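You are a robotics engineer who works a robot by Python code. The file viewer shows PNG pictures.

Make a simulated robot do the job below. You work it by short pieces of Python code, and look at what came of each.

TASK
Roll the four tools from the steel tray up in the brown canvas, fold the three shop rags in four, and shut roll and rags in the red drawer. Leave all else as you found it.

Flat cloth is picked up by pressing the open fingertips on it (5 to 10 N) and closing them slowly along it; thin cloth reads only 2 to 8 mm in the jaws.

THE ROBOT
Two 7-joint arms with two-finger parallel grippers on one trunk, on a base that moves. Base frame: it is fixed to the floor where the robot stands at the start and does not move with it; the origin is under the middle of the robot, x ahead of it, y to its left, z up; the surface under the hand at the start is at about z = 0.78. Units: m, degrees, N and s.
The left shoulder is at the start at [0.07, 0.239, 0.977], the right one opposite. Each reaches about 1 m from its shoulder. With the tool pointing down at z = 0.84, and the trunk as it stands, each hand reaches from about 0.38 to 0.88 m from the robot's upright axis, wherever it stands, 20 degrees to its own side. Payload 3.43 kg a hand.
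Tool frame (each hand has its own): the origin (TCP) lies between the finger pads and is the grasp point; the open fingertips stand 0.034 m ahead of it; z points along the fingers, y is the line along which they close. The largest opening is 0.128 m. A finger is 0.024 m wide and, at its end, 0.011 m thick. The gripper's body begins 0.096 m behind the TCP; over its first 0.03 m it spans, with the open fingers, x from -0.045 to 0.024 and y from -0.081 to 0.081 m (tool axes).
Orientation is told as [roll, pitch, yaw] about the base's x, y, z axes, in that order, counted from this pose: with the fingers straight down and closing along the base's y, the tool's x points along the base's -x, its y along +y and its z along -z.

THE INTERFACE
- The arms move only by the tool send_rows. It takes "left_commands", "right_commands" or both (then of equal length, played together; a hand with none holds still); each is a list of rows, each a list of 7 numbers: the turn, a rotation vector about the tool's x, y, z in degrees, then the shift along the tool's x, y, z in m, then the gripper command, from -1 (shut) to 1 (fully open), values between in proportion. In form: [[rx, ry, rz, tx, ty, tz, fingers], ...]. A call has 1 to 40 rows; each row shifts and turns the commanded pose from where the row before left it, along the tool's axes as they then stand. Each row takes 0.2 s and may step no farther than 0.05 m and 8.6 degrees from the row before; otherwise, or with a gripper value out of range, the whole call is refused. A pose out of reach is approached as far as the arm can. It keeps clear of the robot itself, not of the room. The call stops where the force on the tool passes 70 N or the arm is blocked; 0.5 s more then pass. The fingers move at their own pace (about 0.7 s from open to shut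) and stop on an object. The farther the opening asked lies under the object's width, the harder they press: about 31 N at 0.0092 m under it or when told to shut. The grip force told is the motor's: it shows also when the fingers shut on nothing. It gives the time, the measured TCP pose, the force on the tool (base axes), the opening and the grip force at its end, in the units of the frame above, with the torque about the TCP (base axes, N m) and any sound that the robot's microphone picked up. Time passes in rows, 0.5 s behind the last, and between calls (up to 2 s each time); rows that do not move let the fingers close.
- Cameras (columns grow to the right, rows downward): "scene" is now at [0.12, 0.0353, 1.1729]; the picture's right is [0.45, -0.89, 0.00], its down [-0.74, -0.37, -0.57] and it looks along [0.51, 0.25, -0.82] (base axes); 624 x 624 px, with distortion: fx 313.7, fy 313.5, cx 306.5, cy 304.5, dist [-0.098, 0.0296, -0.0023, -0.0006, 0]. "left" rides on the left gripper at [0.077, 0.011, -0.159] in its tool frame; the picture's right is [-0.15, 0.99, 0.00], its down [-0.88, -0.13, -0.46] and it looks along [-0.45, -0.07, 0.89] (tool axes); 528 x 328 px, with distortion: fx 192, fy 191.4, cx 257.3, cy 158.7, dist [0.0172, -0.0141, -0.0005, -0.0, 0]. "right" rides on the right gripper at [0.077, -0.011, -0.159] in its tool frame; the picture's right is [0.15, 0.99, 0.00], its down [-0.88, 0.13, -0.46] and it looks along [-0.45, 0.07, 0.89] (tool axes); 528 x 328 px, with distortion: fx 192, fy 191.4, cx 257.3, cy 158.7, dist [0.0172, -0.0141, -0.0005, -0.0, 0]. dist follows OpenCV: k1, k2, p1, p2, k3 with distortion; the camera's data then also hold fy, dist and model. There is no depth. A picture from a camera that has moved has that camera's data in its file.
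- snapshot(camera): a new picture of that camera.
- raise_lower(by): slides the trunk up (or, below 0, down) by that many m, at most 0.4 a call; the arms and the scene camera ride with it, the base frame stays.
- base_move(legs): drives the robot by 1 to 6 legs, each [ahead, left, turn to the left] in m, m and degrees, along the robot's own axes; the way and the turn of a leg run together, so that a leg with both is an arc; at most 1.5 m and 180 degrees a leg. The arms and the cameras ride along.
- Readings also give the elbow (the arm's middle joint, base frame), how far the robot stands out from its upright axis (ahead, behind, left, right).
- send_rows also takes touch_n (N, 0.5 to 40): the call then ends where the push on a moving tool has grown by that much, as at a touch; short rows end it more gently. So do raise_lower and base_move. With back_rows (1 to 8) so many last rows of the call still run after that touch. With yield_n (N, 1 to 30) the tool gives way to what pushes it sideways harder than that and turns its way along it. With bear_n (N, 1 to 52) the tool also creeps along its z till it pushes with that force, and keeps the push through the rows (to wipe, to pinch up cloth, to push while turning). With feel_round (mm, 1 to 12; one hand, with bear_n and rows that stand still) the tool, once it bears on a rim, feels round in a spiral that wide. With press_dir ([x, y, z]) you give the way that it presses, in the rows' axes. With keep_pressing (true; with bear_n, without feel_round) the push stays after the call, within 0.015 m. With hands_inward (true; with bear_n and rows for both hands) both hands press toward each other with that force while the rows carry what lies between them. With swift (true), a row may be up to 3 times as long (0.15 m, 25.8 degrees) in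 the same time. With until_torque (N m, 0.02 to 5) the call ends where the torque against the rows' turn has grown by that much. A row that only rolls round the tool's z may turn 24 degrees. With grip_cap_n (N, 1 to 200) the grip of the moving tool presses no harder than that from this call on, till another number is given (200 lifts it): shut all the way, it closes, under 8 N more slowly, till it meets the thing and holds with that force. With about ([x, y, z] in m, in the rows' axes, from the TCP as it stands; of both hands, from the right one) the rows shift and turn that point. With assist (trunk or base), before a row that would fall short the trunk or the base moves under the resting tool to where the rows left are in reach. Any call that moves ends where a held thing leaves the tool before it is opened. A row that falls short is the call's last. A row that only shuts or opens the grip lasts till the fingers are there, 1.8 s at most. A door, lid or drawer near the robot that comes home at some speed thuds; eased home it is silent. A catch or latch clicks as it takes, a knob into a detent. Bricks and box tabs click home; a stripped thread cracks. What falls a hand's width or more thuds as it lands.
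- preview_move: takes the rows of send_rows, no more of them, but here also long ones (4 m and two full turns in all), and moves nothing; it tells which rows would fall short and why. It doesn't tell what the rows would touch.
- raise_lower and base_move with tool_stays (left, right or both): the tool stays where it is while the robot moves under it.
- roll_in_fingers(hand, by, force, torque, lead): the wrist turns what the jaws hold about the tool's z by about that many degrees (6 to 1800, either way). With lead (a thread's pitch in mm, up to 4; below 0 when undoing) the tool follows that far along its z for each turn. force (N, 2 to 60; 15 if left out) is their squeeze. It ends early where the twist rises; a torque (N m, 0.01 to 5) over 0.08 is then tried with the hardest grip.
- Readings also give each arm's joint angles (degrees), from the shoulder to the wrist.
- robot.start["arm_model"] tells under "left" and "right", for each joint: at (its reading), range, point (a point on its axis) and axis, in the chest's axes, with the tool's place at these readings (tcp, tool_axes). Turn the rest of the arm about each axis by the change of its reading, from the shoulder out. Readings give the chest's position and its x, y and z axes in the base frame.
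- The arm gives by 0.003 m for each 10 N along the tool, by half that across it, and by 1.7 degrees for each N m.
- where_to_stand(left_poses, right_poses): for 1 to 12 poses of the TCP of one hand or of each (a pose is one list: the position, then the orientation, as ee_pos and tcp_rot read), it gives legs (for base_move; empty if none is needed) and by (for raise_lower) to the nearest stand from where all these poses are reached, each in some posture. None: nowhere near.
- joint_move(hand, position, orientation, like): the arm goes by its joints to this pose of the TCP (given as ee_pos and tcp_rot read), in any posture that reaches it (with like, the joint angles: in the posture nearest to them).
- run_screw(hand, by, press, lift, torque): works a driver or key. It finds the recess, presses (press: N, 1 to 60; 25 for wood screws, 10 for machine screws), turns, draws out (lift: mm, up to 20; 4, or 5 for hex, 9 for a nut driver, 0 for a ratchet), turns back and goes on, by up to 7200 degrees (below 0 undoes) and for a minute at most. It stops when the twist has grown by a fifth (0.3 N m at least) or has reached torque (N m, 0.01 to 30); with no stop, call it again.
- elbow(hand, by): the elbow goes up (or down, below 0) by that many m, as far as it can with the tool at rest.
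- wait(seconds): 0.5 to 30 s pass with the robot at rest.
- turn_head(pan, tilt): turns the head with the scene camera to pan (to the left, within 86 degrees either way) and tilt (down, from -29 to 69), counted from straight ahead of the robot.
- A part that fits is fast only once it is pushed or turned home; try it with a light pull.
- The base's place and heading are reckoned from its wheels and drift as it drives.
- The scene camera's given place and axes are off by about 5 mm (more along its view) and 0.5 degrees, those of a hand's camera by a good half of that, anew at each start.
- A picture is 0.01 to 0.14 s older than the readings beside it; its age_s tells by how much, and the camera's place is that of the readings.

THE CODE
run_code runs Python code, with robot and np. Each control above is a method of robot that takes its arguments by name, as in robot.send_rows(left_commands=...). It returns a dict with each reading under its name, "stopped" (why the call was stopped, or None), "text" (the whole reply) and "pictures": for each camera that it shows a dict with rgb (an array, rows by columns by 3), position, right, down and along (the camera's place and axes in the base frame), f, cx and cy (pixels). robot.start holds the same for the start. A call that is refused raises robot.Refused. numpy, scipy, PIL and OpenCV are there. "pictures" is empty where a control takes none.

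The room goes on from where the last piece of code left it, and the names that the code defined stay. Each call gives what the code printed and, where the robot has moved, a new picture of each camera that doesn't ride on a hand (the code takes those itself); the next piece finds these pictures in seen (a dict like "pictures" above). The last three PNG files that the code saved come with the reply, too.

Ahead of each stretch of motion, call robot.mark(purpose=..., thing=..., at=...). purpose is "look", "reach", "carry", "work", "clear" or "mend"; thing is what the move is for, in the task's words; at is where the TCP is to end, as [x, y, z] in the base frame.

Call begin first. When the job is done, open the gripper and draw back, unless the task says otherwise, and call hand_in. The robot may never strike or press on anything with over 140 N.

Request:
begin()

```text
The code runs in /workdir/runs/start0.
time_s: 0.0
left_ee_pos: [0.3618, 0.4476, 0.8344]
left_tcp_rot: [-0.1, 0.1, 0.1]
left_contact_force: [0.0, 0.0, 0.0]
left_torque: [0.0, 0.0, 0.0]
left_grip_width: 0.1281
left_grip_force: 0.1
left_joint angles: [143.6, 87.5, -126.3, 134.2, 103.6, -100.8, 47.3]
left_elbow: [0.112, 0.666, 1.002]
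right_ee_pos: [0.602, 0.0182, 0.8836]
right_tcp_rot: [-0.1, 0.0, 0.0]
right_contact_force: [0.0, 0.0, 0.0]
right_torque: [0.0, 0.0, 0.0]
right_grip_width: 0.1281
right_grip_force: 0.0
right_joint angles: [103.0, 12.2, -86.5, 86.6, 102.3, -96.8, 75.5]
right_elbow: [0.484, -0.298, 1.075]
trunk travel left (down, up): [-0.457, 0.483]
robot x, y, heading: [-0.0038, 0.0054, -0.1]
stands out: [0.65, 0.3, 0.74, 0.36]
chest position: [0.0033, 0.0018, 0.9766]
chest axes: [[1.0, -0.0001, -0.0034], [0.0, 1.0, -0.0019], [0.0034, 0.0019, 1.0]]
head pan, tilt: [26.6, 55.2]
at 0 s; pictures: scene
```

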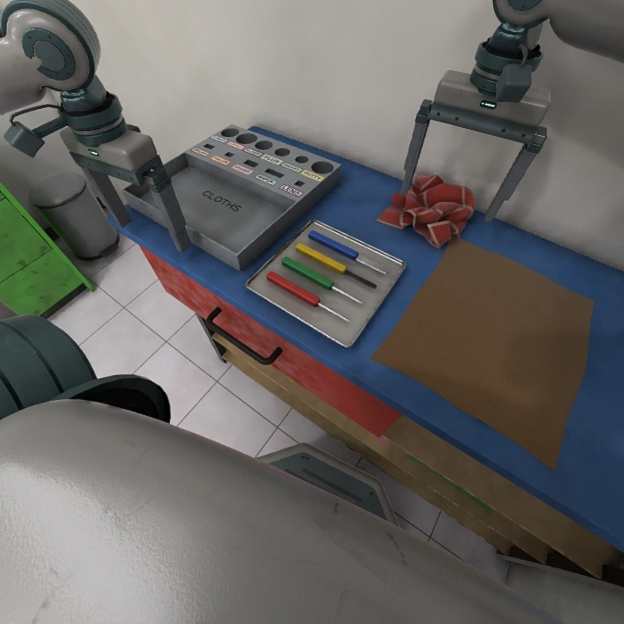

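```python
import numpy as np, cv2
from PIL import Image
print(robot.start.keys())
for k,v in robot.start.items():
    if k not in('pictures','text'): print(k,v)
P={}
for c in ['scene','left','right']:
    r=robot.snapshot(camera=c)
    p=r['pictures'][c]; P[c]=p
    print(c,{k:v for k,v in p.items() if k!='rgb'})
    im=Image.fromarray(p['rgb']); im.resize((im.width*2,im.height*2),Image.LANCZOS).save(c+'.png')
```

```text
dict_keys(['stopped', 'text', 'time_s', 'left_ee_pos', 'left_tcp_rot', 'left_contact_force', 'left_torque', 'left_grip_width', 'left_grip_force', 'left_joint angles', 'left_elbow', 'right_ee_pos', 'right_tcp_rot', 'right_contact_force', 'right_torque', 'right_grip_width', 'right_grip_force', 'right_joint angles', 'right_elbow', 'trunk travel left (down, up)', 'robot x, y, heading', 'stands out', 'chest position', 'chest axes', 'head pan, tilt', 'pictures', 'arm_model'])
stopped None
time_s 0.0
left_ee_pos [0.3618, 0.4476, 0.8344]
left_tcp_rot [-0.1, 0.1, 0.1]
left_contact_force [0.0, 0.0, 0.0]
left_torque [0.0, 0.0, 0.0]
left_grip_width 0.1281
left_grip_force 0.1
left_joint angles [143.6, 87.5, -126.3, 134.2, 103.6, -100.8, 47.3]
left_elbow [0.112, 0.666, 1.002]
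right_ee_pos [0.602, 0.0182, 0.8836]
right_tcp_rot [-0.1, 0.0, 0.0]
right_contact_force [0.0, 0.0, 0.0]
right_torque [0.0, 0.0, 0.0]
right_grip_width 0.1281
right_grip_force 0.0
right_joint angles [103.0, 12.2, -86.5, 86.6, 102.3, -96.8, 75.5]
right_elbow [0.484, -0.298, 1.075]
trunk travel left (down, up) [-0.457, 0.483]
robot x, y, heading [-0.0038, 0.0054, -0.1]
stands out [0.65, 0.3, 0.74, 0.36]
chest position [0.0033, 0.0018, 0.9766]
chest axes [[1.0, -0.0001, -0.0034], [0.0, 1.0, -0.0019], [0.0034, 0.0019, 1.0]]
head pan, tilt [26.6, 55.2]
arm_model {'left': {'at': [143.61, 87.51, -126.29, 134.2, 103.63, -100.85, 47.35], 'range': [[-66.0, 170.0], [-23.0, 147.0], [-147.0, 147.0], [2.0, 144.0], [-164.0, 164.0], [-115.0, 115.0], [-172.0, 172.0]], 'point': [[0.0667, 0.1615, 0.0009], [0.0667, 0.2376, 0.001], [0.07, 0.366, 0.0058], [0.1088, 0.6644, 0.0267], [0.2028, 0.6092, 0.0548], [0.3551, 0.444, 0.0982], [0.3553, 0.4441, 0.0432]], 'axis': [[0.0, -1.0, -0.0019], [-0.807, -0.0011, 0.5906], [-0.0257, -0.999, -0.037], [0.3013, 0.0275, -0.9531], [-0.6655, 0.722, -0.1895], [-0.7347, -0.6784, -0.0046], [-0.0043, -0.0021, 1.0]], 'slides': [False, False, False, False, False, False, False], 'tcp': [0.3561, 0.4445, -0.1378], 'tool_axes': [[-1.0, -0.0012, -0.0043], [-0.0012, 1.0, 0.0021], [0.0043, 0.0021, -1.0]]}, 'right': {'at': [103.02, 12.22, -86.51, 86.62, 102.26, -96.81, 75.52], 'range': [[-66.0, 170.0], [-23.0, 147.0], [-147.0, 147.0], [2.0, 144.0], [-164.0, 164.0], [-115.0, 115.0], [-172.0, 172.0]], 'point': [[0.0667, -0.1651, 0.0003], [0.0667, -0.2413, 0.0001], [0.189, -0.2685, 0.0288], [0.4806, -0.3003, 0.0993], [0.5379, -0.2055, 0.1195], [0.5945, 0.0145, 0.1475], [0.5948, 0.0146, 0.0925]], 'axis': [[0.0, -1.0, -0.0019], [0.2286, 0.0018, -0.9735], [0.9515, -0.2121, 0.223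], [-0.2407, -0.0612, 0.9687], [0.2475, 0.9612, 0.1223], [0.9682, -0.25, 0.0055], [0.0063, 0.0022, -1.0]], 'slides': [False, False, False, False, False, False, False], 'tcp': [0.596, 0.015, -0.0885], 'tool_axes': [[-1.0, -0.0001, -0.0063], [-0.0001, 1.0, 0.0022], [0.0063, 0.0022, -1.0]]}}
scene {'position': array([0.12  , 0.0353, 1.1729]), 'right': array([ 4.482e-01, -8.939e-01,  2.000e-04]), 'down': array([-0.7362, -0.3692, -0.5673]), 'along': array([ 0.5072,  0.2541, -0.8235]), 'f': 313.7, 'cx': 306.5, 'cy': 304.5, 'fy': 313.5, 'dist': array([-0.098 ,  0.0296, -0.0023, -0.0006,  0.    ]), 'model': 'radial', 'age_s': 0.054}
left {'position': array([0.2846, 0.4588, 0.9935]), 'right': array([ 0.1461,  0.9893, -0.0018]), 'down': array([ 0.8816, -0.1294,  0.4538]), 'along': array([ 0.4488, -0.0679, -0.891 ]), 'f': 192.0, 'cx': 257.3, 'cy': 158.7, 'fy': 191.4, 'dist': array([ 0.0172, -0.0141, -0.0005, -0.    ,  0.    ]), 'model': 'radial', 'age_s': 0.034}
right {'position': array([0.525 , 0.0071, 1.0426]), 'right': array([-0.1457,  0.9893, -0.0014]), 'down': array([0.8808, 0.1303, 0.4554]), 'along': array([ 0.4507,  0.065 , -0.8903]), 'f': 192.0, 'cx': 257.3, 'cy': 158.7, 'fy': 191.4, 'dist': array([ 0.0172, -0.0141, -0.0005, -0.    ,  0.    ]), 'model': 'radial', 'age_s': 0.026}
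at 0 s; pictures: scene.png, left.png, right.png
```

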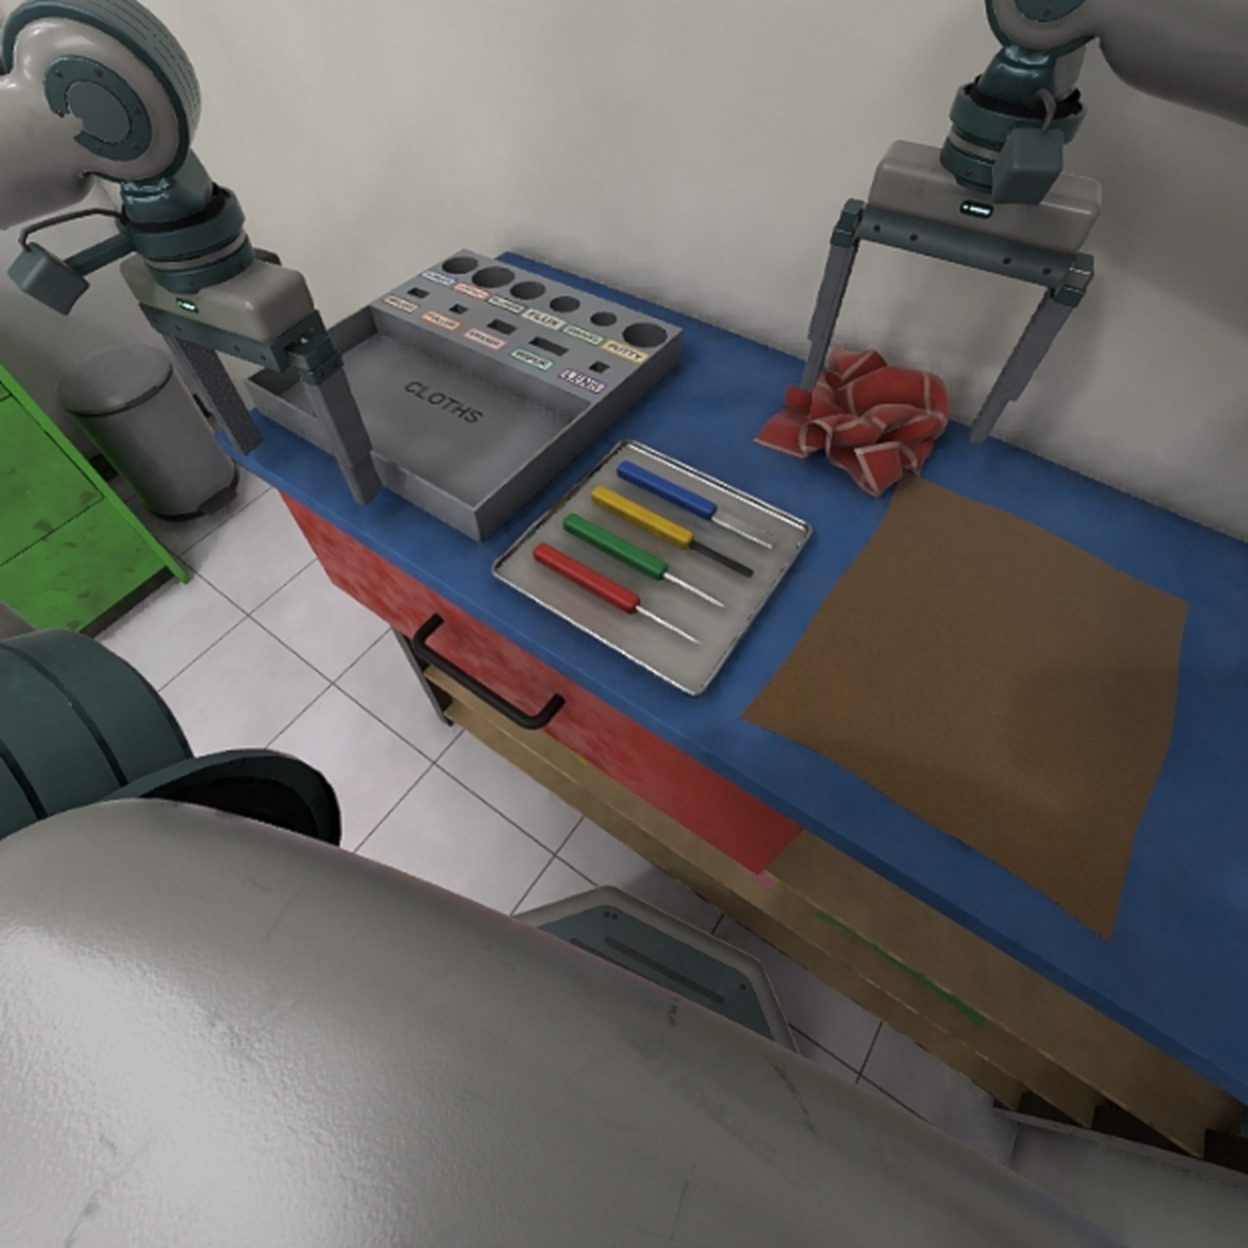

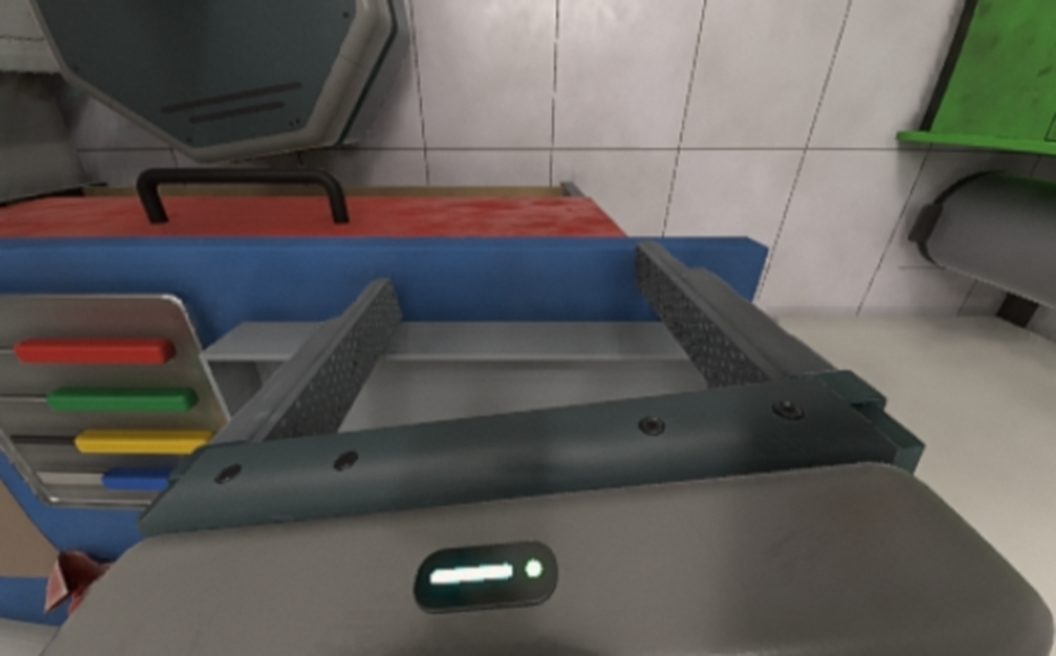

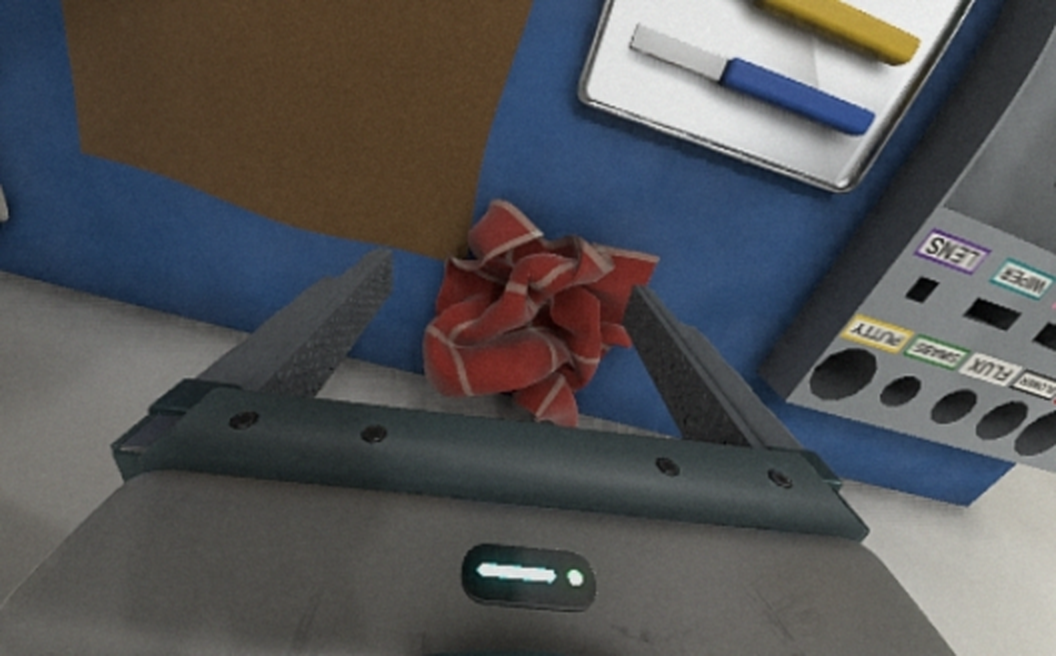

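```python
from scipy.spatial.transform import Rotation as Rot
def K(p): return np.array([[p['f'],0,p['cx']],[0,p.get('fy',p['f']),p['cy']],[0,0,1.]])
def Rc(p):
    R=np.array([p['right'],p['down'],p['along']]).T
    u,s,vt=np.linalg.svd(R); return u@vt
def ray(p,uv):
    uv=np.array(uv,float).reshape(-1,1,2)
    n=cv2.undistortPointsIter(uv,K(p),np.array(p['dist'],float),None,None,(3,100,1e-9)).reshape(-1,2)
    d=np.c_[n,np.ones(len(n))]@Rc(p).T
    return d/np.linalg.norm(d,axis=1,keepdims=True)
def onz(p,uv,z):
    d=ray(p,uv); o=np.array(p['position']); t=(z-o[2])/d[:,2]
    return np.squeeze(o+d*t[:,None])
def onx(p,uv,x):
    d=ray(p,uv); o=np.array(p['position']); t=(x-o[0])/d[:,0]
    return np.squeeze(o+d*t[:,None])
def proj(p,X):
    X=np.array(X,float).reshape(-1,3); c=(X-np.array(p['position']))@Rc(p)
    x=c[:,0]/c[:,2]; y=c[:,1]/c[:,2]; k1,k2,p1,p2,k3=p['dist']; r2=x*x+y*y
    f=1+k1*r2+k2*r2**2+k3*r2**3
    xd=x*f+2*p1*x*y+p2*(r2+2*x*x); yd=y*f+p1*(r2+2*y*y)+2*p2*x*y
    uv=np.c_[p['f']*xd+p['cx'],p.get('fy',p['f'])*yd+p['cy']]
    uv[(c[:,2]<=0)|(r2>3.5)]=-1e4
    return uv
def tri(obs):
    A=np.zeros((3,3));b=np.zeros(3)
    for p,uv in obs:
        d=ray(p,uv)[0];M=np.eye(3)-np.outer(d,d);A+=M;b+=M@np.array(p['position'])
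    X=np.linalg.solve(A,b)
    return X,[np.round(proj(p,X)[0]-np.array(uv),1) for p,uv in obs]
def ortho(p,xr,yr,z=0.78,res=0.001,name=None,grid=0.05,gain=1.0,pts=None):
    xs=np.arange(xr[1],xr[0],-res); ys=np.arange(yr[1],yr[0],-res)
    Y,X=np.meshgrid(ys,xs)
    uv=proj(p,np.c_[X.ravel(),Y.ravel(),np.full(X.size,z)]).astype(np.float32)
    im=cv2.remap(p['rgb'],uv[:,0].reshape(X.shape),uv[:,1].reshape(X.shape),cv2.INTER_CUBIC)
    im=np.clip(im*gain,0,255).astype(np.uint8).copy()
    if grid:
        ov=im.copy()
        for x in np.arange(np.ceil(xr[0]/grid)*grid,xr[1],grid):
            r=int(round((xr[1]-x)/res)); cv2.line(ov,(0,r),(im.shape[1],r),(255,255,255),1)
        for y in np.arange(np.ceil(yr[0]/grid)*grid,yr[1],grid):
            c=int(round((yr[1]-y)/res)); cv2.line(ov,(c,0),(c,im.shape[0]),(255,255,255),1)
        im=cv2.addWeighted(im,0.8,ov,0.2,0)
        for x in np.arange(np.ceil(xr[0]/grid)*grid,xr[1],grid):
            r=int(round((xr[1]-x)/res)); cv2.putText(im,'%.2f'%x,(2,r-2),0,0.4,(255,255,0),1)
        for y in np.arange(np.ceil(yr[0]/grid)*grid,yr[1],grid):
            c=int(round((yr[1]-y)/res)); cv2.putText(im,'%.2f'%y,(c+2,12),0,0.4,(255,255,0),1)
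    if pts is not None:
        for q in pts: cv2.circle(im,(int(round((yr[1]-q[1])/res)),int(round((xr[1]-q[0])/res))),3,(0,255,0),1)
    if name: Image.fromarray(im).save(name)
    return im
def crop(p,box,s,name,gain=1.0):
    im=Image.fromarray(np.clip(p['rgb']*gain,0,255).astype(np.uint8)).crop(box); im.resize((int(im.width*s),int(im.height*s)),Image.BICUBIC).save(name)
def snap(c): return robot.snapshot(camera=c)['pictures'][c]
P0=dict(P)
robot.mark(purpose='look',thing='bench, canvas and rags',at=[0.602,0.018,0.884])
r=robot.turn_head(pan=-15,tilt=50)
print(r['text'])
s1=snap('scene')
crop(s1,(0,0,624,624),2,'s.png')
ortho(s1,(0.25,0.85),(-0.8,0.5),name='o1.png')
ortho(P0['scene'],(0.25,0.85),(-0.5,0.7),name='o0.png')
```

```text
time_s: 1.5
left_ee_pos: [0.3618, 0.448, 0.8341]
left_tcp_rot: [-0.2, 0.2, 0.1]
left_contact_force: [0.0, 0.3, 0.0]
left_torque: [-0.05, -0.01, 0.0]
left_grip_width: 0.1281
left_grip_force: 0.1
left_joint angles: [143.6, 87.6, -126.3, 134.1, 103.6, -100.9, 47.2]
left_elbow: [0.1119, 0.666, 1.001]
right_ee_pos: [0.6021, 0.0187, 0.8837]
right_tcp_rot: [-0.1, 0.1, 0.0]
right_contact_force: [0.0, -0.2, 0.1]
right_torque: [0.03, 0.0, -0.01]
right_grip_width: 0.1281
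right_grip_force: 0.1
right_joint angles: [103.0, 12.1, -86.5, 86.5, 102.3, -96.9, 75.5]
right_elbow: [0.484, -0.297, 1.075]
trunk travel left (down, up): [-0.457, 0.483]
robot x, y, heading: [-0.0038, 0.0054, -0.1]
stands out: [0.65, 0.3, 0.74, 0.36]
chest position: [0.0033, 0.0018, 0.9766]
chest axes: [[1.0, -0.0001, -0.0034], [0.0, 1.0, -0.0019], [0.0034, 0.0019, 1.0]]
head pan, tilt: [-15.0, 50.1]
at 1 s; pictures: scene, s.png, o1.png, o0.png
```

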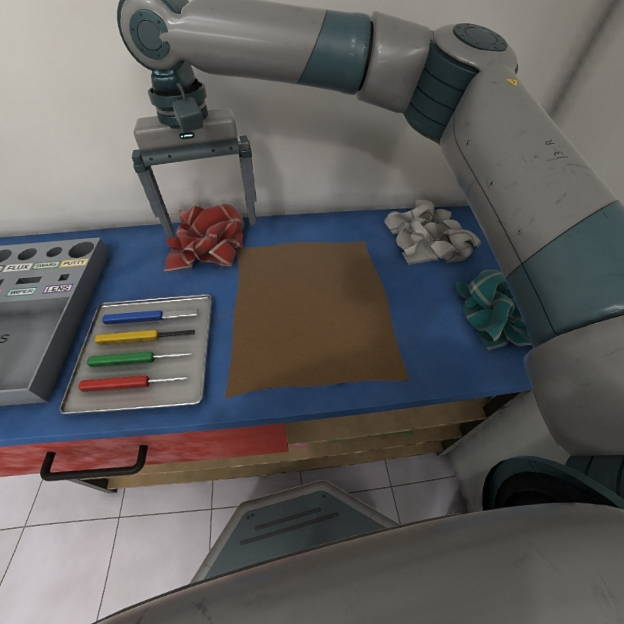

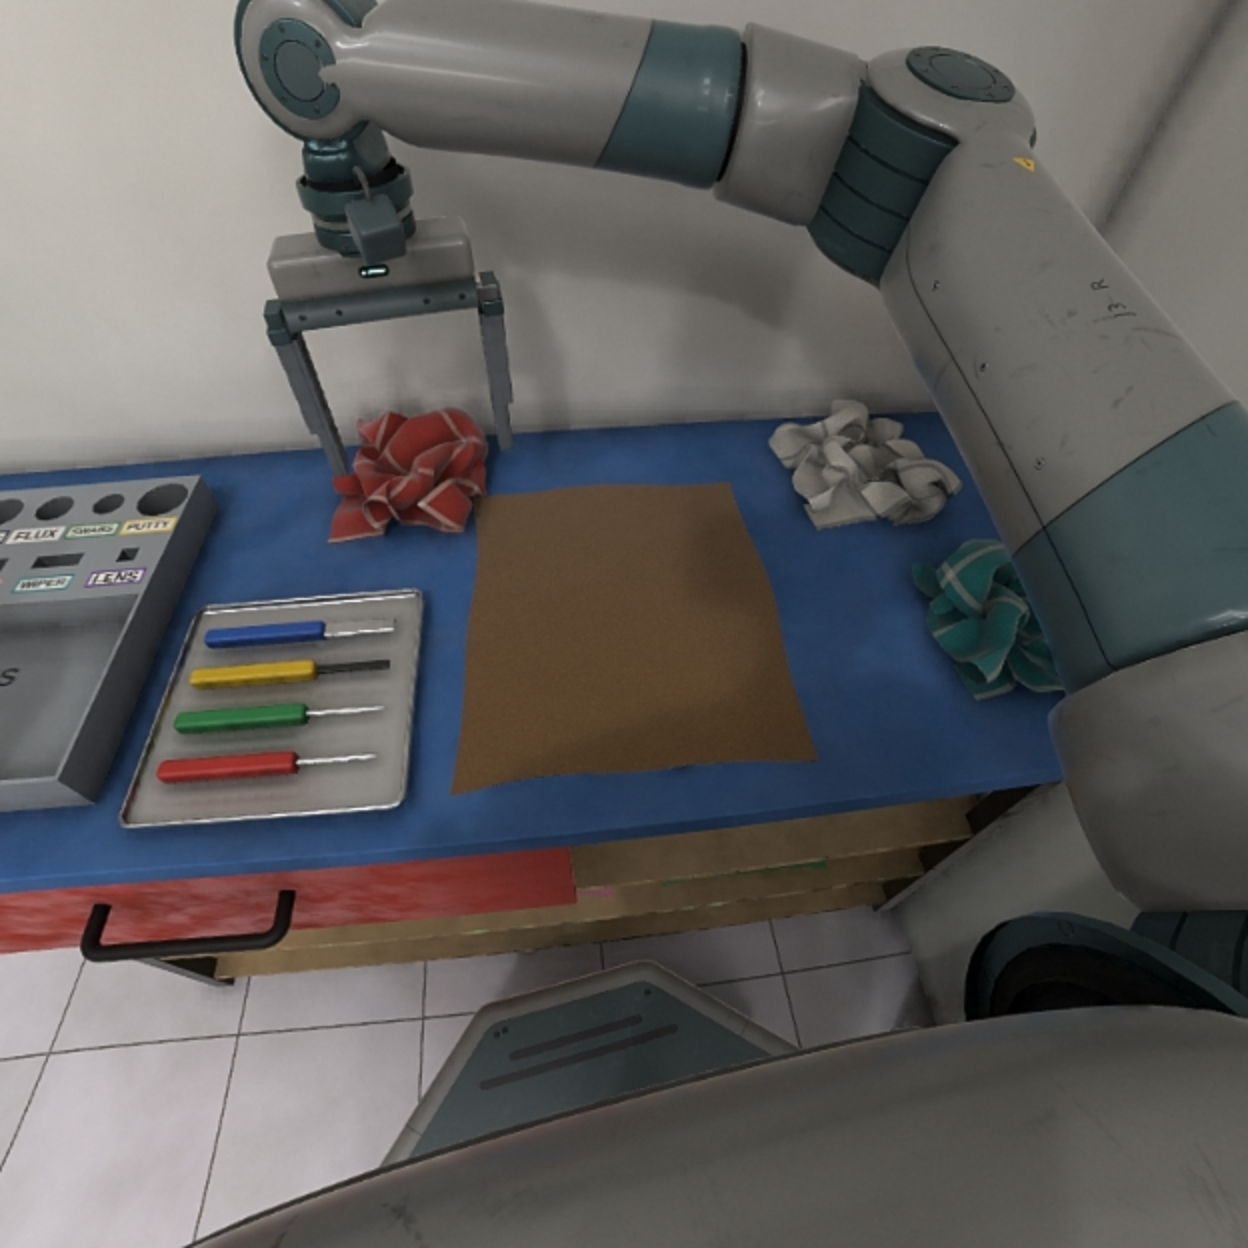

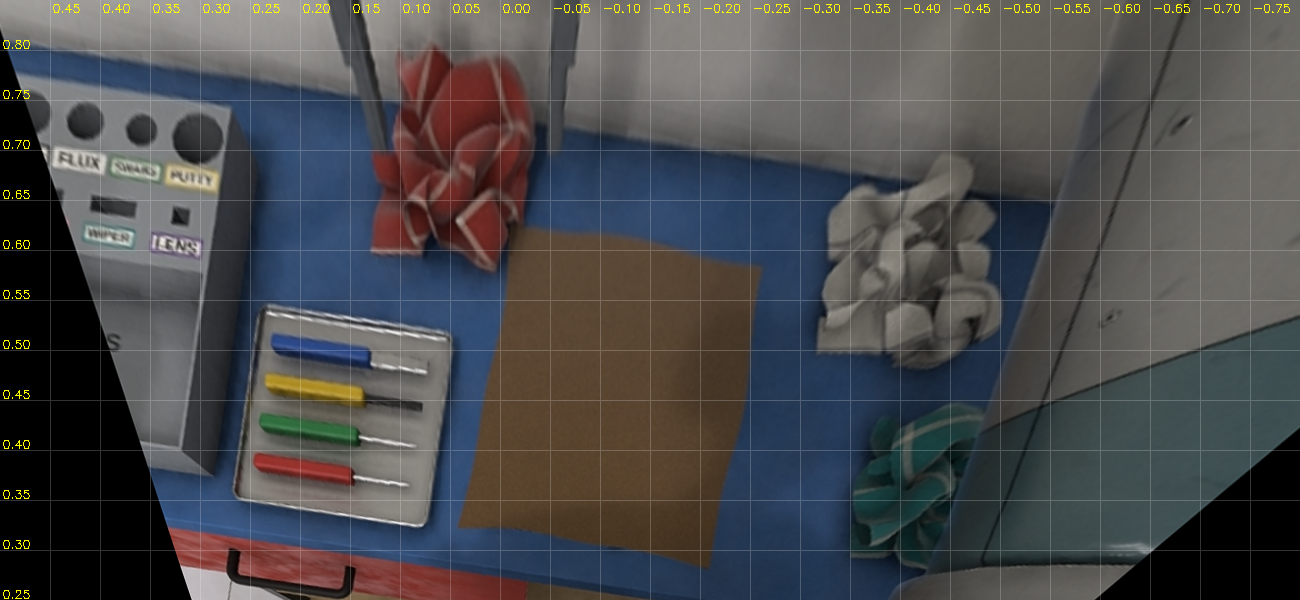

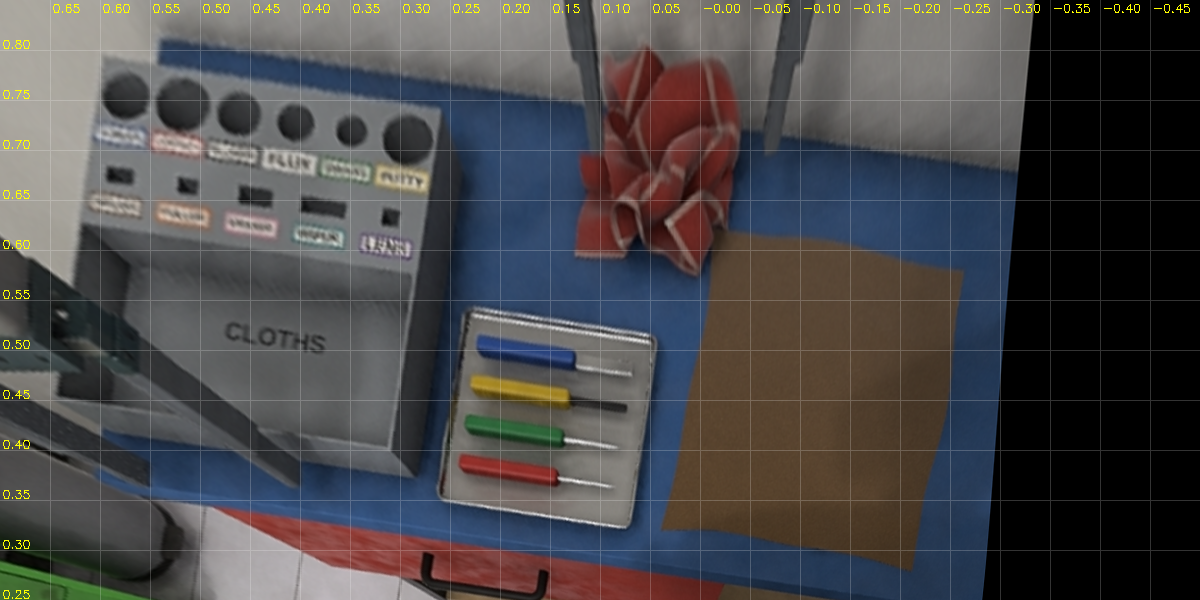

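```python
import time
def snapn(c,n=6):
    ps=[snap(c) for i in range(n)]
    p=dict(ps[-1]); p['rgb']=np.mean([q['rgb'].astype(np.float32) for q in ps],0).round().astype(np.uint8); return p
t=time.time()
s1=snapn('scene'); l1=snapn('left'); r1=snapn('right'); print(time.time()-t)
crop(s1,(50,280,230,430),6,'a.png',1.3)
crop(r1,(270,0,500,110),5,'b.png',1.0)
crop(l1,(0,60,200,280),5,'c.png',1.2)
print(robot.snapshot(camera='left')['text'])
```

```text
4.719398021697998
taken
at 1 s; pictures: a.png, b.png, c.png
```

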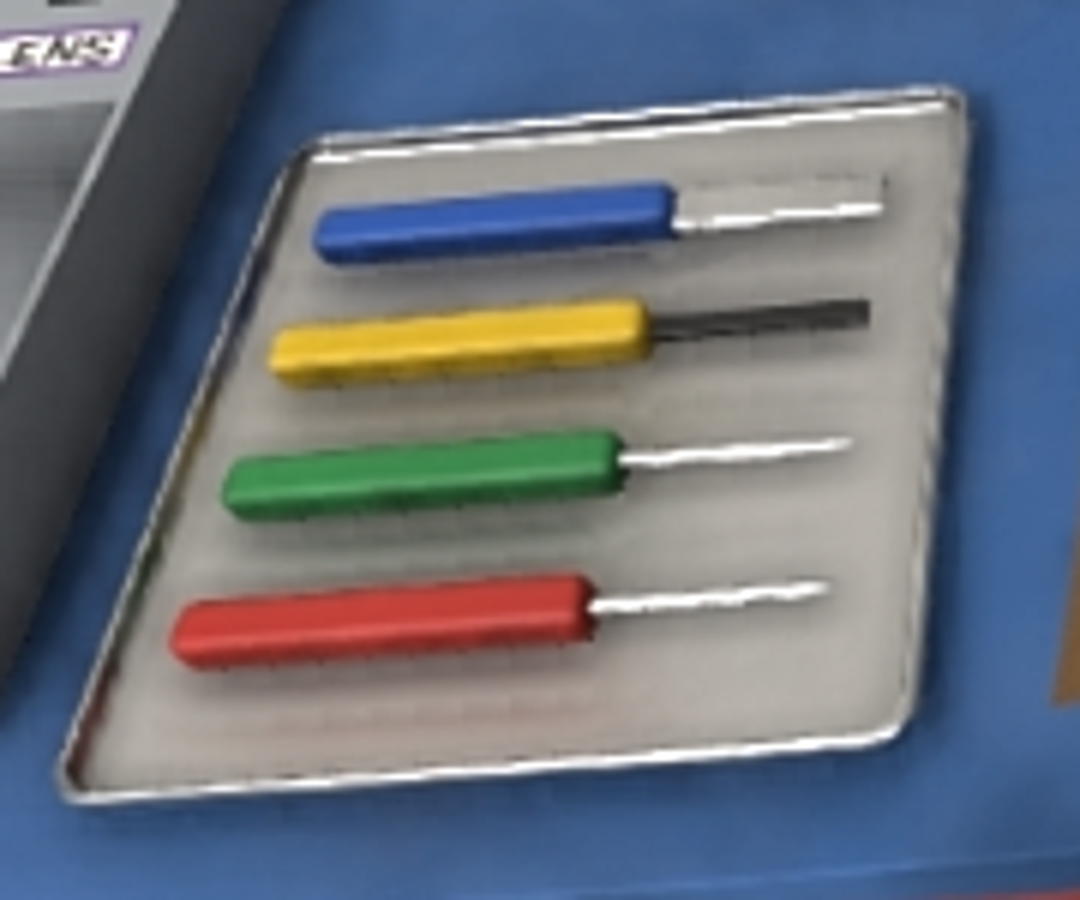

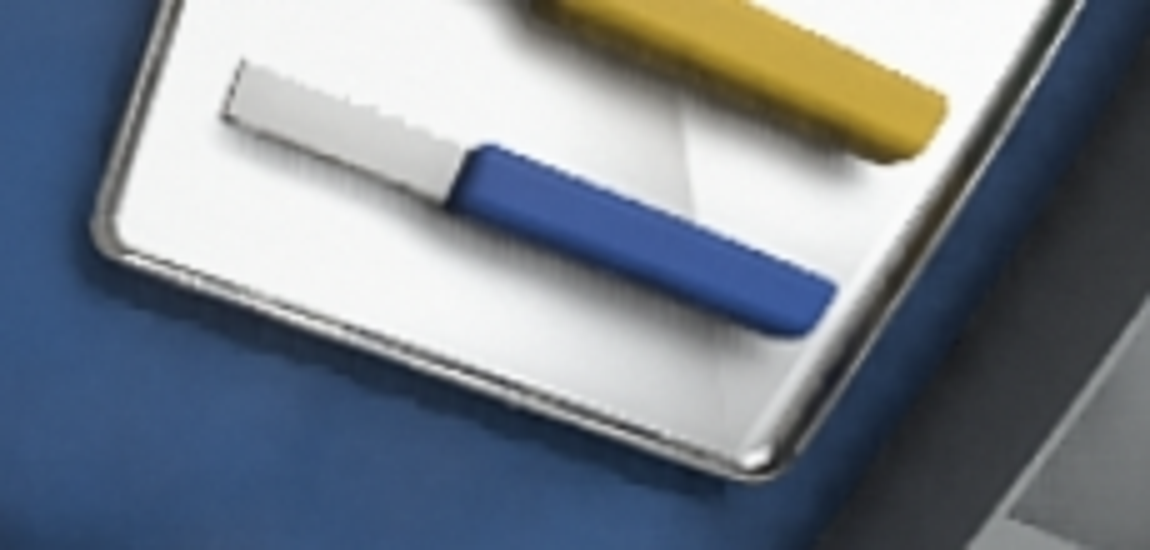

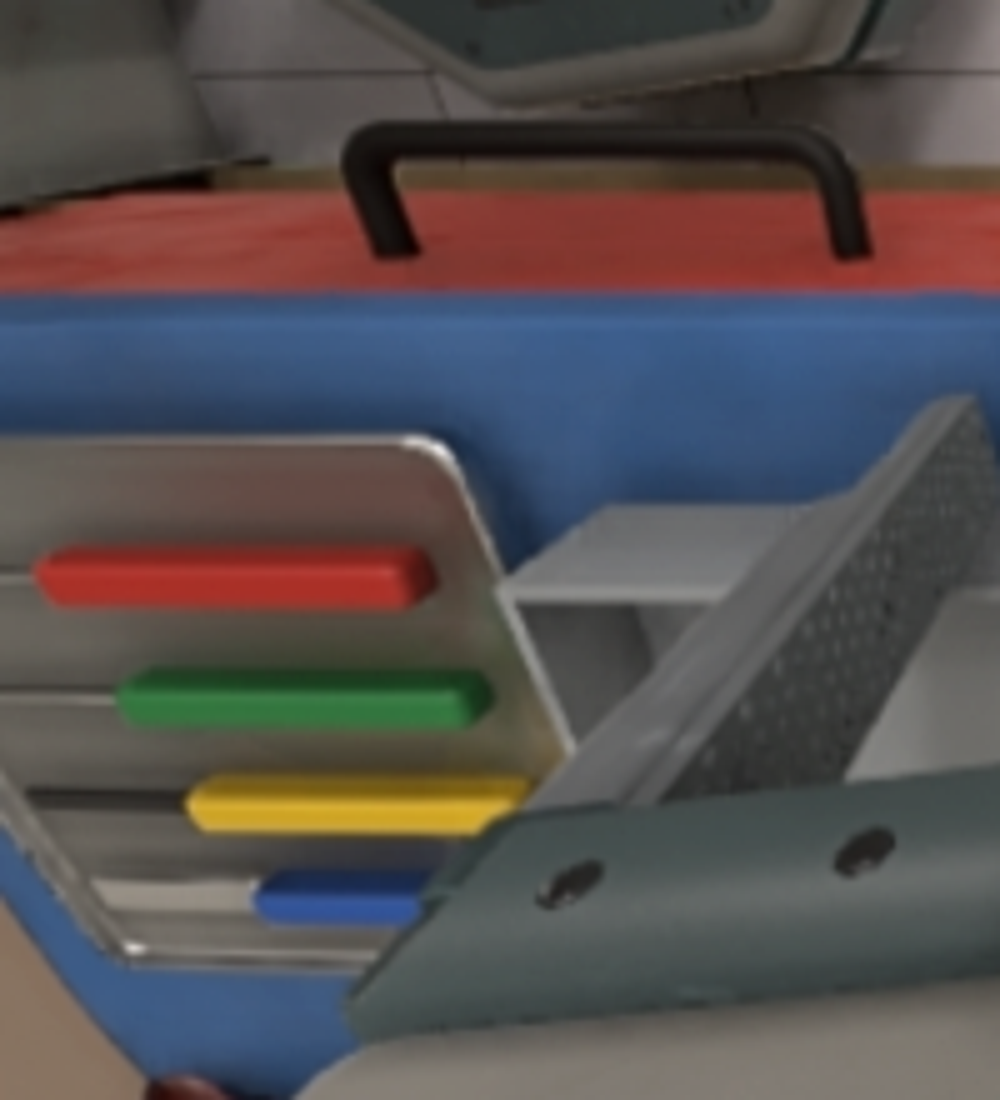

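```python
np.set_printoptions(precision=4,suppress=True,linewidth=160)
def c2(box,s,x,y): return (box[0]+(x+0.5)/s-0.5, box[1]+(y+0.5)/s-0.5)
A=lambda x,y:c2((50,280),6,x,y); B=lambda x,y:c2((270,0),5,x,y); C=lambda x,y:c2((0,60),5,x,y); D=lambda x,y:c2((0,0),2,x,y)
print('blue blade far tip',tri([(s1,A(884,174)),(r1,B(222,116))]))
print('blue blade near tip',tri([(s1,A(882,204)),(r1,B(244,60))]))
print('canvas far right',tri([(s1,D(730,483)),(r1,D(81,151))]))
print('red rag corner',tri([(s1,D(328,542)),(r1,D(659,256))]))
print('red shaft root',tri([(s1,A(590,606)),(l1,C(36,578))]))
print('green shaft root',tri([(s1,A(620,461)),(l1,C(120,698))]))
print('handle root R',tri([(s1,D(287,896)),(l1,C(396,250))]))
print('handle root L',tri([(s1,D(102,909)),(l1,C(852,252))]))
print('handle bend R',tri([(s1,D(275,937)),(l1,C(368,148))]))
print('handle bend L',tri([(s1,D(94,950)),(l1,C(818,148))]))
print('organizer foot',tri([(s1,D(95,802)),(l1,C(610,506))]))
print('organizer top',tri([(s1,D(57,781)),(l1,C(505,590))]))
print('front edge s1',onz(s1,[D(0,879),D(400,845),D(800,803),D(1050,772)],0.78))
print('front edge l1',onz(l1,[C(0,320),C(900,320),D(765,247)],0.78))
print('back edge',onz(s1,[D(0,475),D(520,433),D(930,412)],0.78), onz(r1,[D(0,271),D(968,505)],0.78))
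print('canvas',onz(s1,[D(451,794),D(818,761),D(730,483),D(474,497)],0.782))
crop(s1,(150,185,260,285),9,'a.png',1.3)
crop(s1,(375,185,495,280),9,'b.png',1.3)
crop(s1,(445,255,545,360),9,'c.png',1.8)
```

```text
blue blade far tip (array([0.4803, 0.0662, 0.7897]), [array([ 2.3, -0.1]), array([3.3, 0.4])])
blue blade near tip (array([0.4701, 0.0677, 0.7895]), [array([ 2. , -0.1]), array([3. , 0.4])])
canvas far right (array([ 0.5807, -0.2615,  0.7806]), [array([ 0., -0.]), array([ 0.1, -0. ])])
red rag corner (array([0.5947, 0.1244, 0.7811]), [array([2.5, 0.4]), array([3.1, 0.9])])
red shaft root (array([0.3619, 0.1393, 0.7984]), [array([0. , 0.4]), array([-0. ,  0.5])])
green shaft root (array([0.3992, 0.134 , 0.7975]), [array([0.1, 0.7]), array([-0.1,  0.8])])
handle root R (array([0.3097, 0.1828, 0.7014]), [array([ 0. , -0.4]), array([-0. , -0.4])])
handle root L (array([0.3302, 0.3196, 0.7033]), [array([ 0.1, -0.2]), array([-0. , -0.2])])
handle bend R (array([0.2817, 0.1906, 0.7011]), [array([ 0. , -0.1]), array([-0. , -0.1])])
handle bend L (array([0.3011, 0.3197, 0.7022]), [array([-0.1,  0.2]), array([0. , 0.2])])
organizer foot (array([0.3688, 0.2806, 0.7878]), [array([-0.,  1.]), array([0. , 1.1])])
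organizer top (array([0.3687, 0.2815, 0.8239]), [array([0. , 0.3]), array([-0. ,  0.4])])
front edge s1 [[ 0.3331  0.3359  0.78  ]
 [ 0.2961  0.0782  0.78  ]
 [ 0.2561 -0.1828  0.78  ]
 [ 0.2252 -0.3673  0.78  ]]
front edge l1 [[0.3033 0.1524 0.78  ]
 [0.3347 0.3619 0.78  ]
 [0.3678 0.5894 0.78  ]]
back edge [[ 0.808   0.4953  0.78  ]
 [ 0.7205 -0.072   0.78  ]
 [ 0.6472 -0.5439  0.78  ]] [[ 0.6755 -0.3548  0.78  ]
 [ 0.8051  0.5219  0.78  ]]
canvas [[ 0.3223  0.0418  0.782 ]
 [ 0.2803 -0.2075  0.782 ]
 [ 0.579  -0.2606  0.782 ]
 [ 0.6231 -0.0107  0.782 ]]
at 1 s; pictures: a.png, b.png, c.png
```

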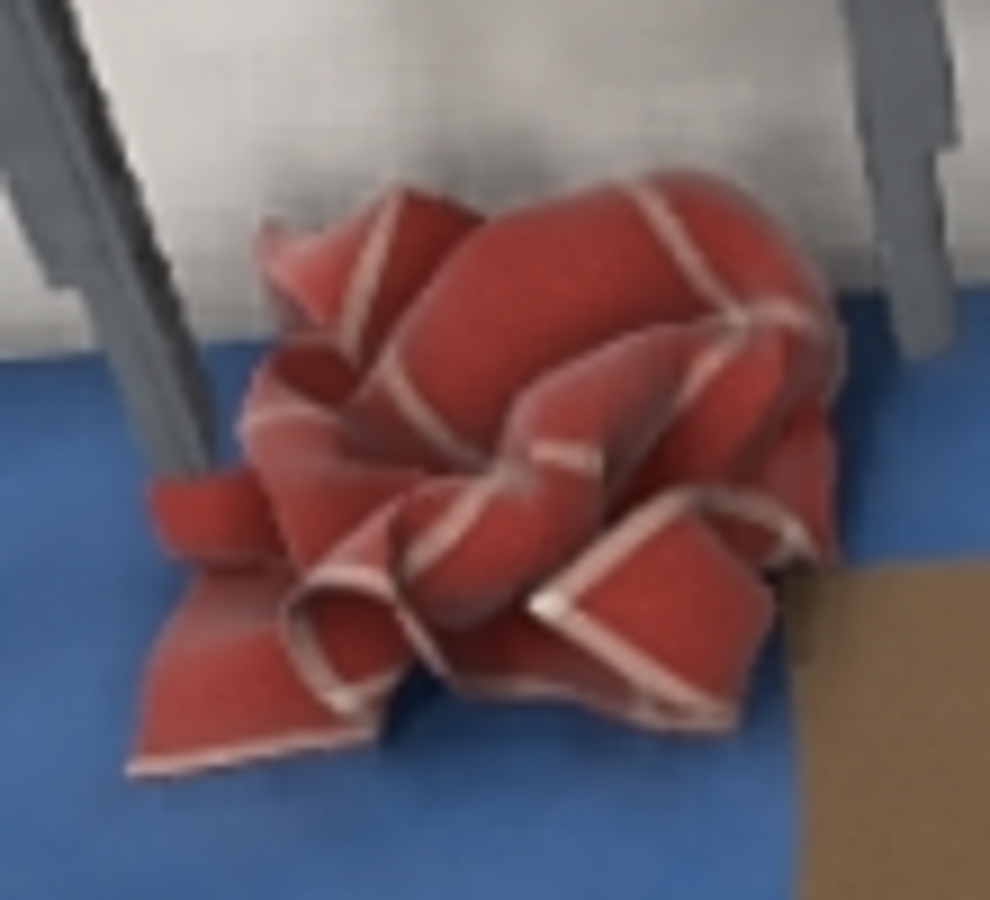

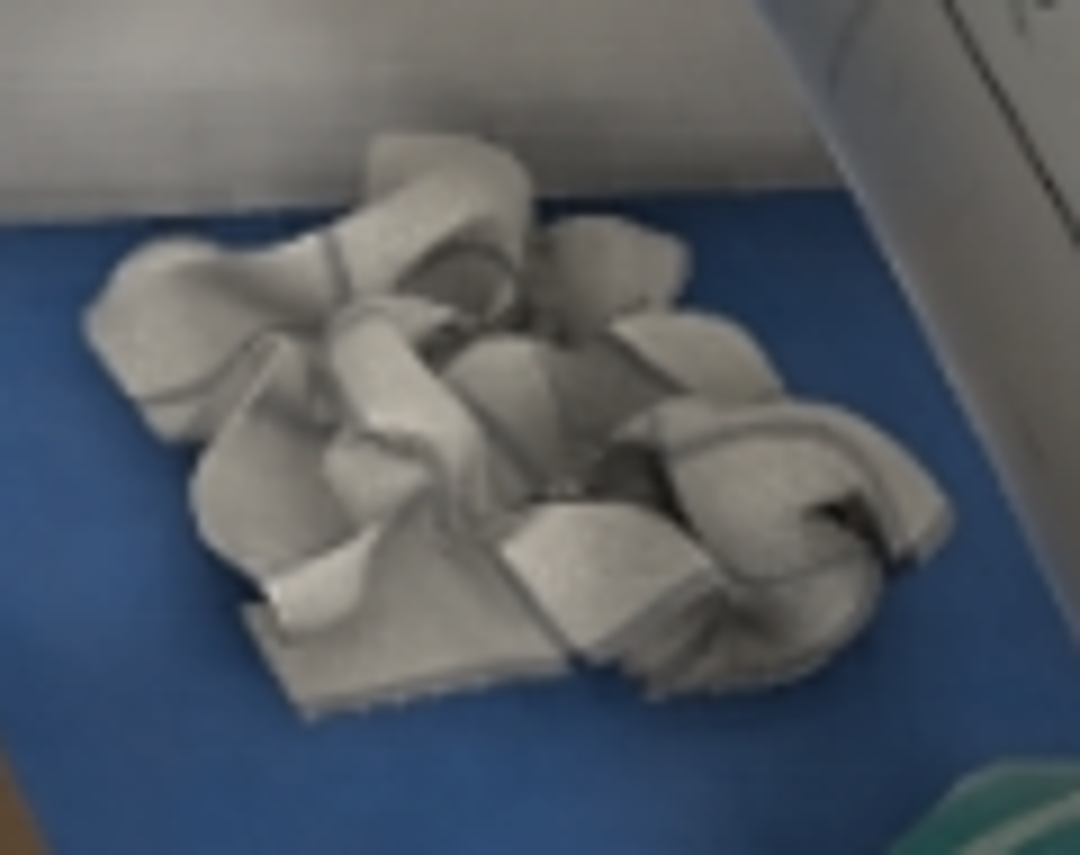

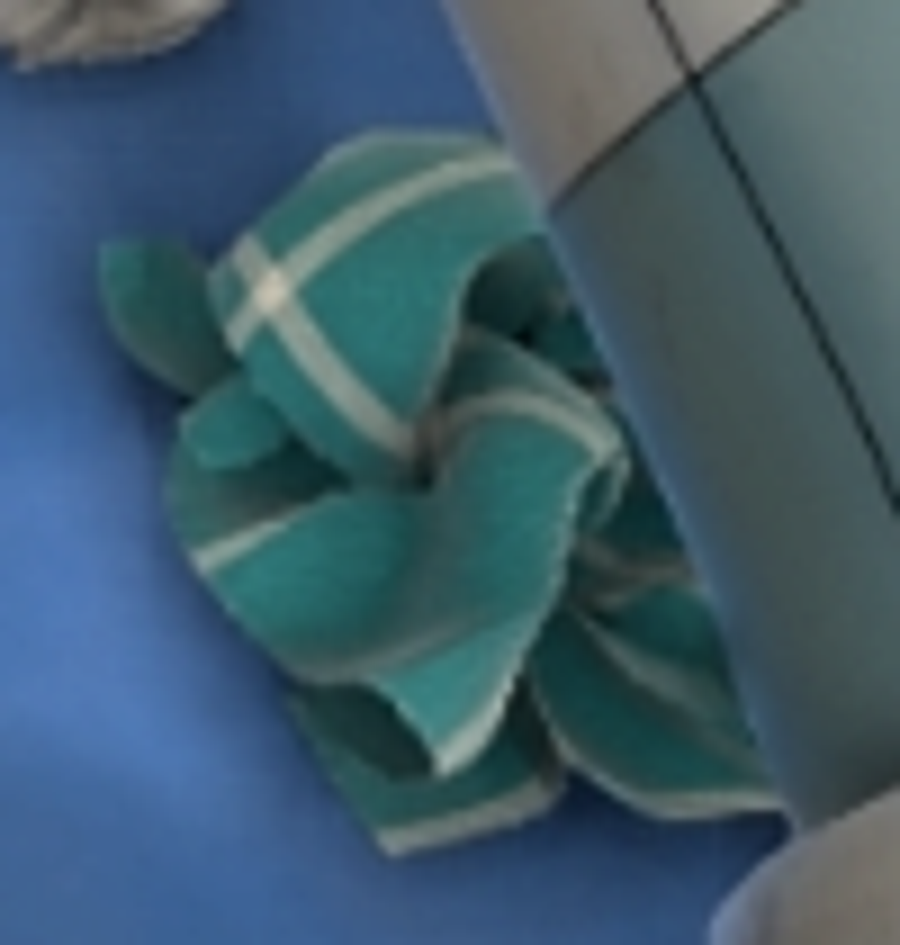

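```python
from scipy.interpolate import PchipInterpolator
TH=np.radians(-8.5)
RW=Rot.from_euler('z',TH).as_matrix()      # W axes in base frame
def toW(p): return np.array(p,float)@RW
def toB(p): return np.array(p,float)@RW.T
def camW(p):
    q=dict(p)
    for k in('position','right','down','along'): q[k]=toW(p[k])
    return q
def shot(c,n=4): return camW(snapn(c,n))
R0=np.diag([-1.,1,-1]); TIP=0.034
def ori(yaw=0,tu=0,tv=0):
    return Rot.from_rotvec(np.radians([tv,-tu,0])).as_matrix()@Rot.from_euler('z',yaw,degrees=True).as_matrix()@R0
ST={}
G={'left':0.128,'right':0.128}
def upd(r):
    for h in('left','right'):
        if h+'_ee_pos' in r:
            R=RW.T@Rot.from_euler('xyz',r[h+'_tcp_rot'],degrees=True).as_matrix()@R0
            p=toW(r[h+'_ee_pos'])
            ST[h]=dict(p=p,R=R,tip=p+TIP*R[:,2],F=toW(r[h+'_contact_force']),w=r[h+'_grip_width'],gf=r[h+'_grip_force'],q=r[h+'_joint angles'],el=toW(r[h+'_elbow']))
    ST['r']=r
def show(hs=('left','right')):
    r=ST['r']
    print('t',r['time_s'],'stopped',r['stopped'])
    for h in hs:
        s=ST[h]; e=Rot.from_matrix(s['R']@R0).as_euler('xyz',degrees=True)
        print(h,'tip',s['tip'],'rpy',e.round(1),'F',s['F'].round(1),'w',s['w'],'gf',s['gf'],'q',s['q'],'el',s['el'].round(2))
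    known=('time_s','left_','right_','trunk travel','robot x','stands out','chest','head pan')
    for l in r['text'].split('\n'):
        if not l.startswith(known): print('  >',l)
def gcmd(w): return float(np.clip(w/0.064-1,-1,1))
def plan(keys,v=0.04,w=7.5,ease=True,start=None,nmin=1):
    # keys: {hand:[(tip,R,width),...]}; None keeps the value. returns {hand:[(tip,R,width)]} per row
    hs=list(keys); n=len(keys[hs[0]]); KF={}
    for h in hs:
        cur=start[h] if start else (ST[h]['tip'],ST[h]['R'],G[h]); L=[cur]
        for k in keys[h]:
            cur=tuple(cur[i] if k[i] is None else (np.array(k[i],float) if i<2 else k[i]) for i in range(3)); L.append(cur)
        KF[h]=L
    def cost(a,b):
        return max(np.linalg.norm((b[0]-TIP*b[1][:,2])-(a[0]-TIP*a[1][:,2]))/v,np.degrees(Rot.from_matrix(a[1].T@b[1]).magnitude())/w,abs(a[2]-b[2])/0.04,1e-4)
    T=np.r_[0,np.cumsum([max(cost(KF[h][i],KF[h][i+1]) for h in hs) for i in range(n)])]
    fn={}
    for h in hs:
        L=KF[h]; qs=[Rot.from_matrix(k[1]).as_quat() for k in L]
        for i in range(1,len(qs)):
            if qs[i]@qs[i-1]<0: qs[i]=-qs[i]
        fn[h]=PchipInterpolator(T,np.array([np.r_[k[0],q,k[2]] for k,q in zip(L,qs)]))
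    def at(h,t):
        a=fn[h](t); return (a[:3],Rot.from_quat(a[3:7]).as_matrix(),float(a[7]))
    ts=np.linspace(0,T[-1],max(40,int(T[-1]*6)))
    pts={h:[at(h,t) for t in ts] for h in hs}
    S=np.r_[0,np.cumsum([max(cost(pts[h][i],pts[h][i+1]) for h in hs) for i in range(len(ts)-1)])]
    N=max(nmin,int(np.ceil(S[-1]+(1.4 if ease and S[-1]>1 else 0))))
    wt=np.ones(N)
    if ease and N>=4: wt[0]=0.55; wt[-1]=0.35; wt[-2]=0.75
    elif ease and N==3: wt[0]=0.7; wt[-1]=0.5
    s=np.cumsum(wt)/wt.sum()*S[-1]
    return {h:[at(h,t) for t in np.interp(s,S,ts)] for h in hs}
def rows_of(h,seq,st=None):
    p,R=(ST[h]['p'],ST[h]['R']) if st is None else (st[0]-TIP*st[1][:,2],st[1]); out=[]
    for tip,R2,wd in seq:
        p2=tip-TIP*R2[:,2]
        out.append([float(x) for x in np.r_[np.degrees(Rot.from_matrix(R.T@R2).as_rotvec()),R.T@(p2-p),gcmd(wd)]]); p,R=p2,R2
    return out
def play(seqs,**kw):
    N=len(next(iter(seqs.values())))
    for i in range(0,N,40):
        a={h+'_commands':rows_of(h,s[i:i+40]) for h,s in seqs.items()}
        r=robot.send_rows(**a,**kw); upd(r)
        for h,s in seqs.items(): G[h]=s[i:i+40][-1][2]
        if r['stopped']: break
    return r
def go(v=0.04,w=7.5,ease=True,nmin=1,left=None,right=None,**kw):
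    keys={h:k for h,k in(('left',left),('right',right)) if k}
    return play(plan(keys,v,w,ease,nmin=nmin),**kw)
def prev(v=0.045,w=8,left=None,right=None):
    keys={h:k for h,k in(('left',left),('right',right)) if k}
    s=plan(keys,v,w,False); N=len(next(iter(s.values())))
    idx=sorted(set(np.linspace(0,N-1,min(N,40)).round().astype(int)))
    r=robot.preview_move(**{h+'_commands':rows_of(h,[q[i] for i in idx]) for h,q in s.items()}); print(N,'rows:',r['text'])
def mark(purpose,thing,tip,R=None):
    R=R0 if R is None else R
    robot.mark(purpose=purpose,thing=thing,at=[float(x) for x in toB(np.array(tip,float)-TIP*R[:,2])])
upd(r)
robot.mark(purpose='reach',thing='tools in the steel tray',at=[0.30,0.40,1.03])
upd(robot.raise_lower(by=0.2))
upd(robot.base_move(legs=[[-0.127,-0.017,-8.4]]))
print(ST['r']['text'])
show()
```

```text
time_s: 6.8
left_ee_pos: [0.2942, 0.3838, 1.0337]
left_tcp_rot: [-0.2, 0.3, -8.2]
left_contact_force: [-0.4, -0.2, 0.5]
left_torque: [0.05, -0.09, -0.03]
left_grip_width: 0.1281
left_grip_force: 0.0
left_joint angles: [144.9, 87.5, -127.5, 134.2, 103.8, -100.8, 47.4]
left_elbow: [0.078, 0.636, 1.202]
right_ee_pos: [0.4704, -0.0754, 1.0829]
right_tcp_rot: [-0.2, 0.1, -8.3]
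right_contact_force: [0.2, 0.0, 0.5]
right_torque: [0.02, 0.02, -0.01]
right_grip_width: 0.1281
right_grip_force: 0.1
right_joint angles: [103.1, 12.2, -86.7, 86.5, 102.4, -96.8, 75.5]
right_elbow: [0.307, -0.372, 1.275]
trunk travel left (down, up): [-0.657, 0.283]
robot x, y, heading: [-0.1282, -0.0054, -8.5]
stands out: [0.65, 0.3, 0.74, 0.36]
chest position: [-0.1242, -0.0054, 1.1761]
chest axes: [[0.9895, -0.1443, -0.0039], [0.1442, 0.9895, -0.0021], [0.0042, 0.0015, 1.0]]
head pan, tilt: [-15.0, 50.1]
t 6.8 stopped None
left tip [0.2341 0.423  0.9997] rpy [-0.2  0.3  0.3] F [-0.4 -0.3  0.5] w 0.1281 gf 0.0 q [144.9, 87.5, -127.5, 134.2, 103.8, -100.8, 47.4] el [-0.02  0.64  1.2 ]
right tip [ 0.4763 -0.0052  1.0489] rpy [-0.2  0.1  0.2] F [0.2 0.  0.5] w 0.1281 gf 0.1 q [103.1, 12.2, -86.7, 86.5, 102.4, -96.8, 75.5] el [ 0.36 -0.32  1.27]
at 7 s; pictures: scene
```

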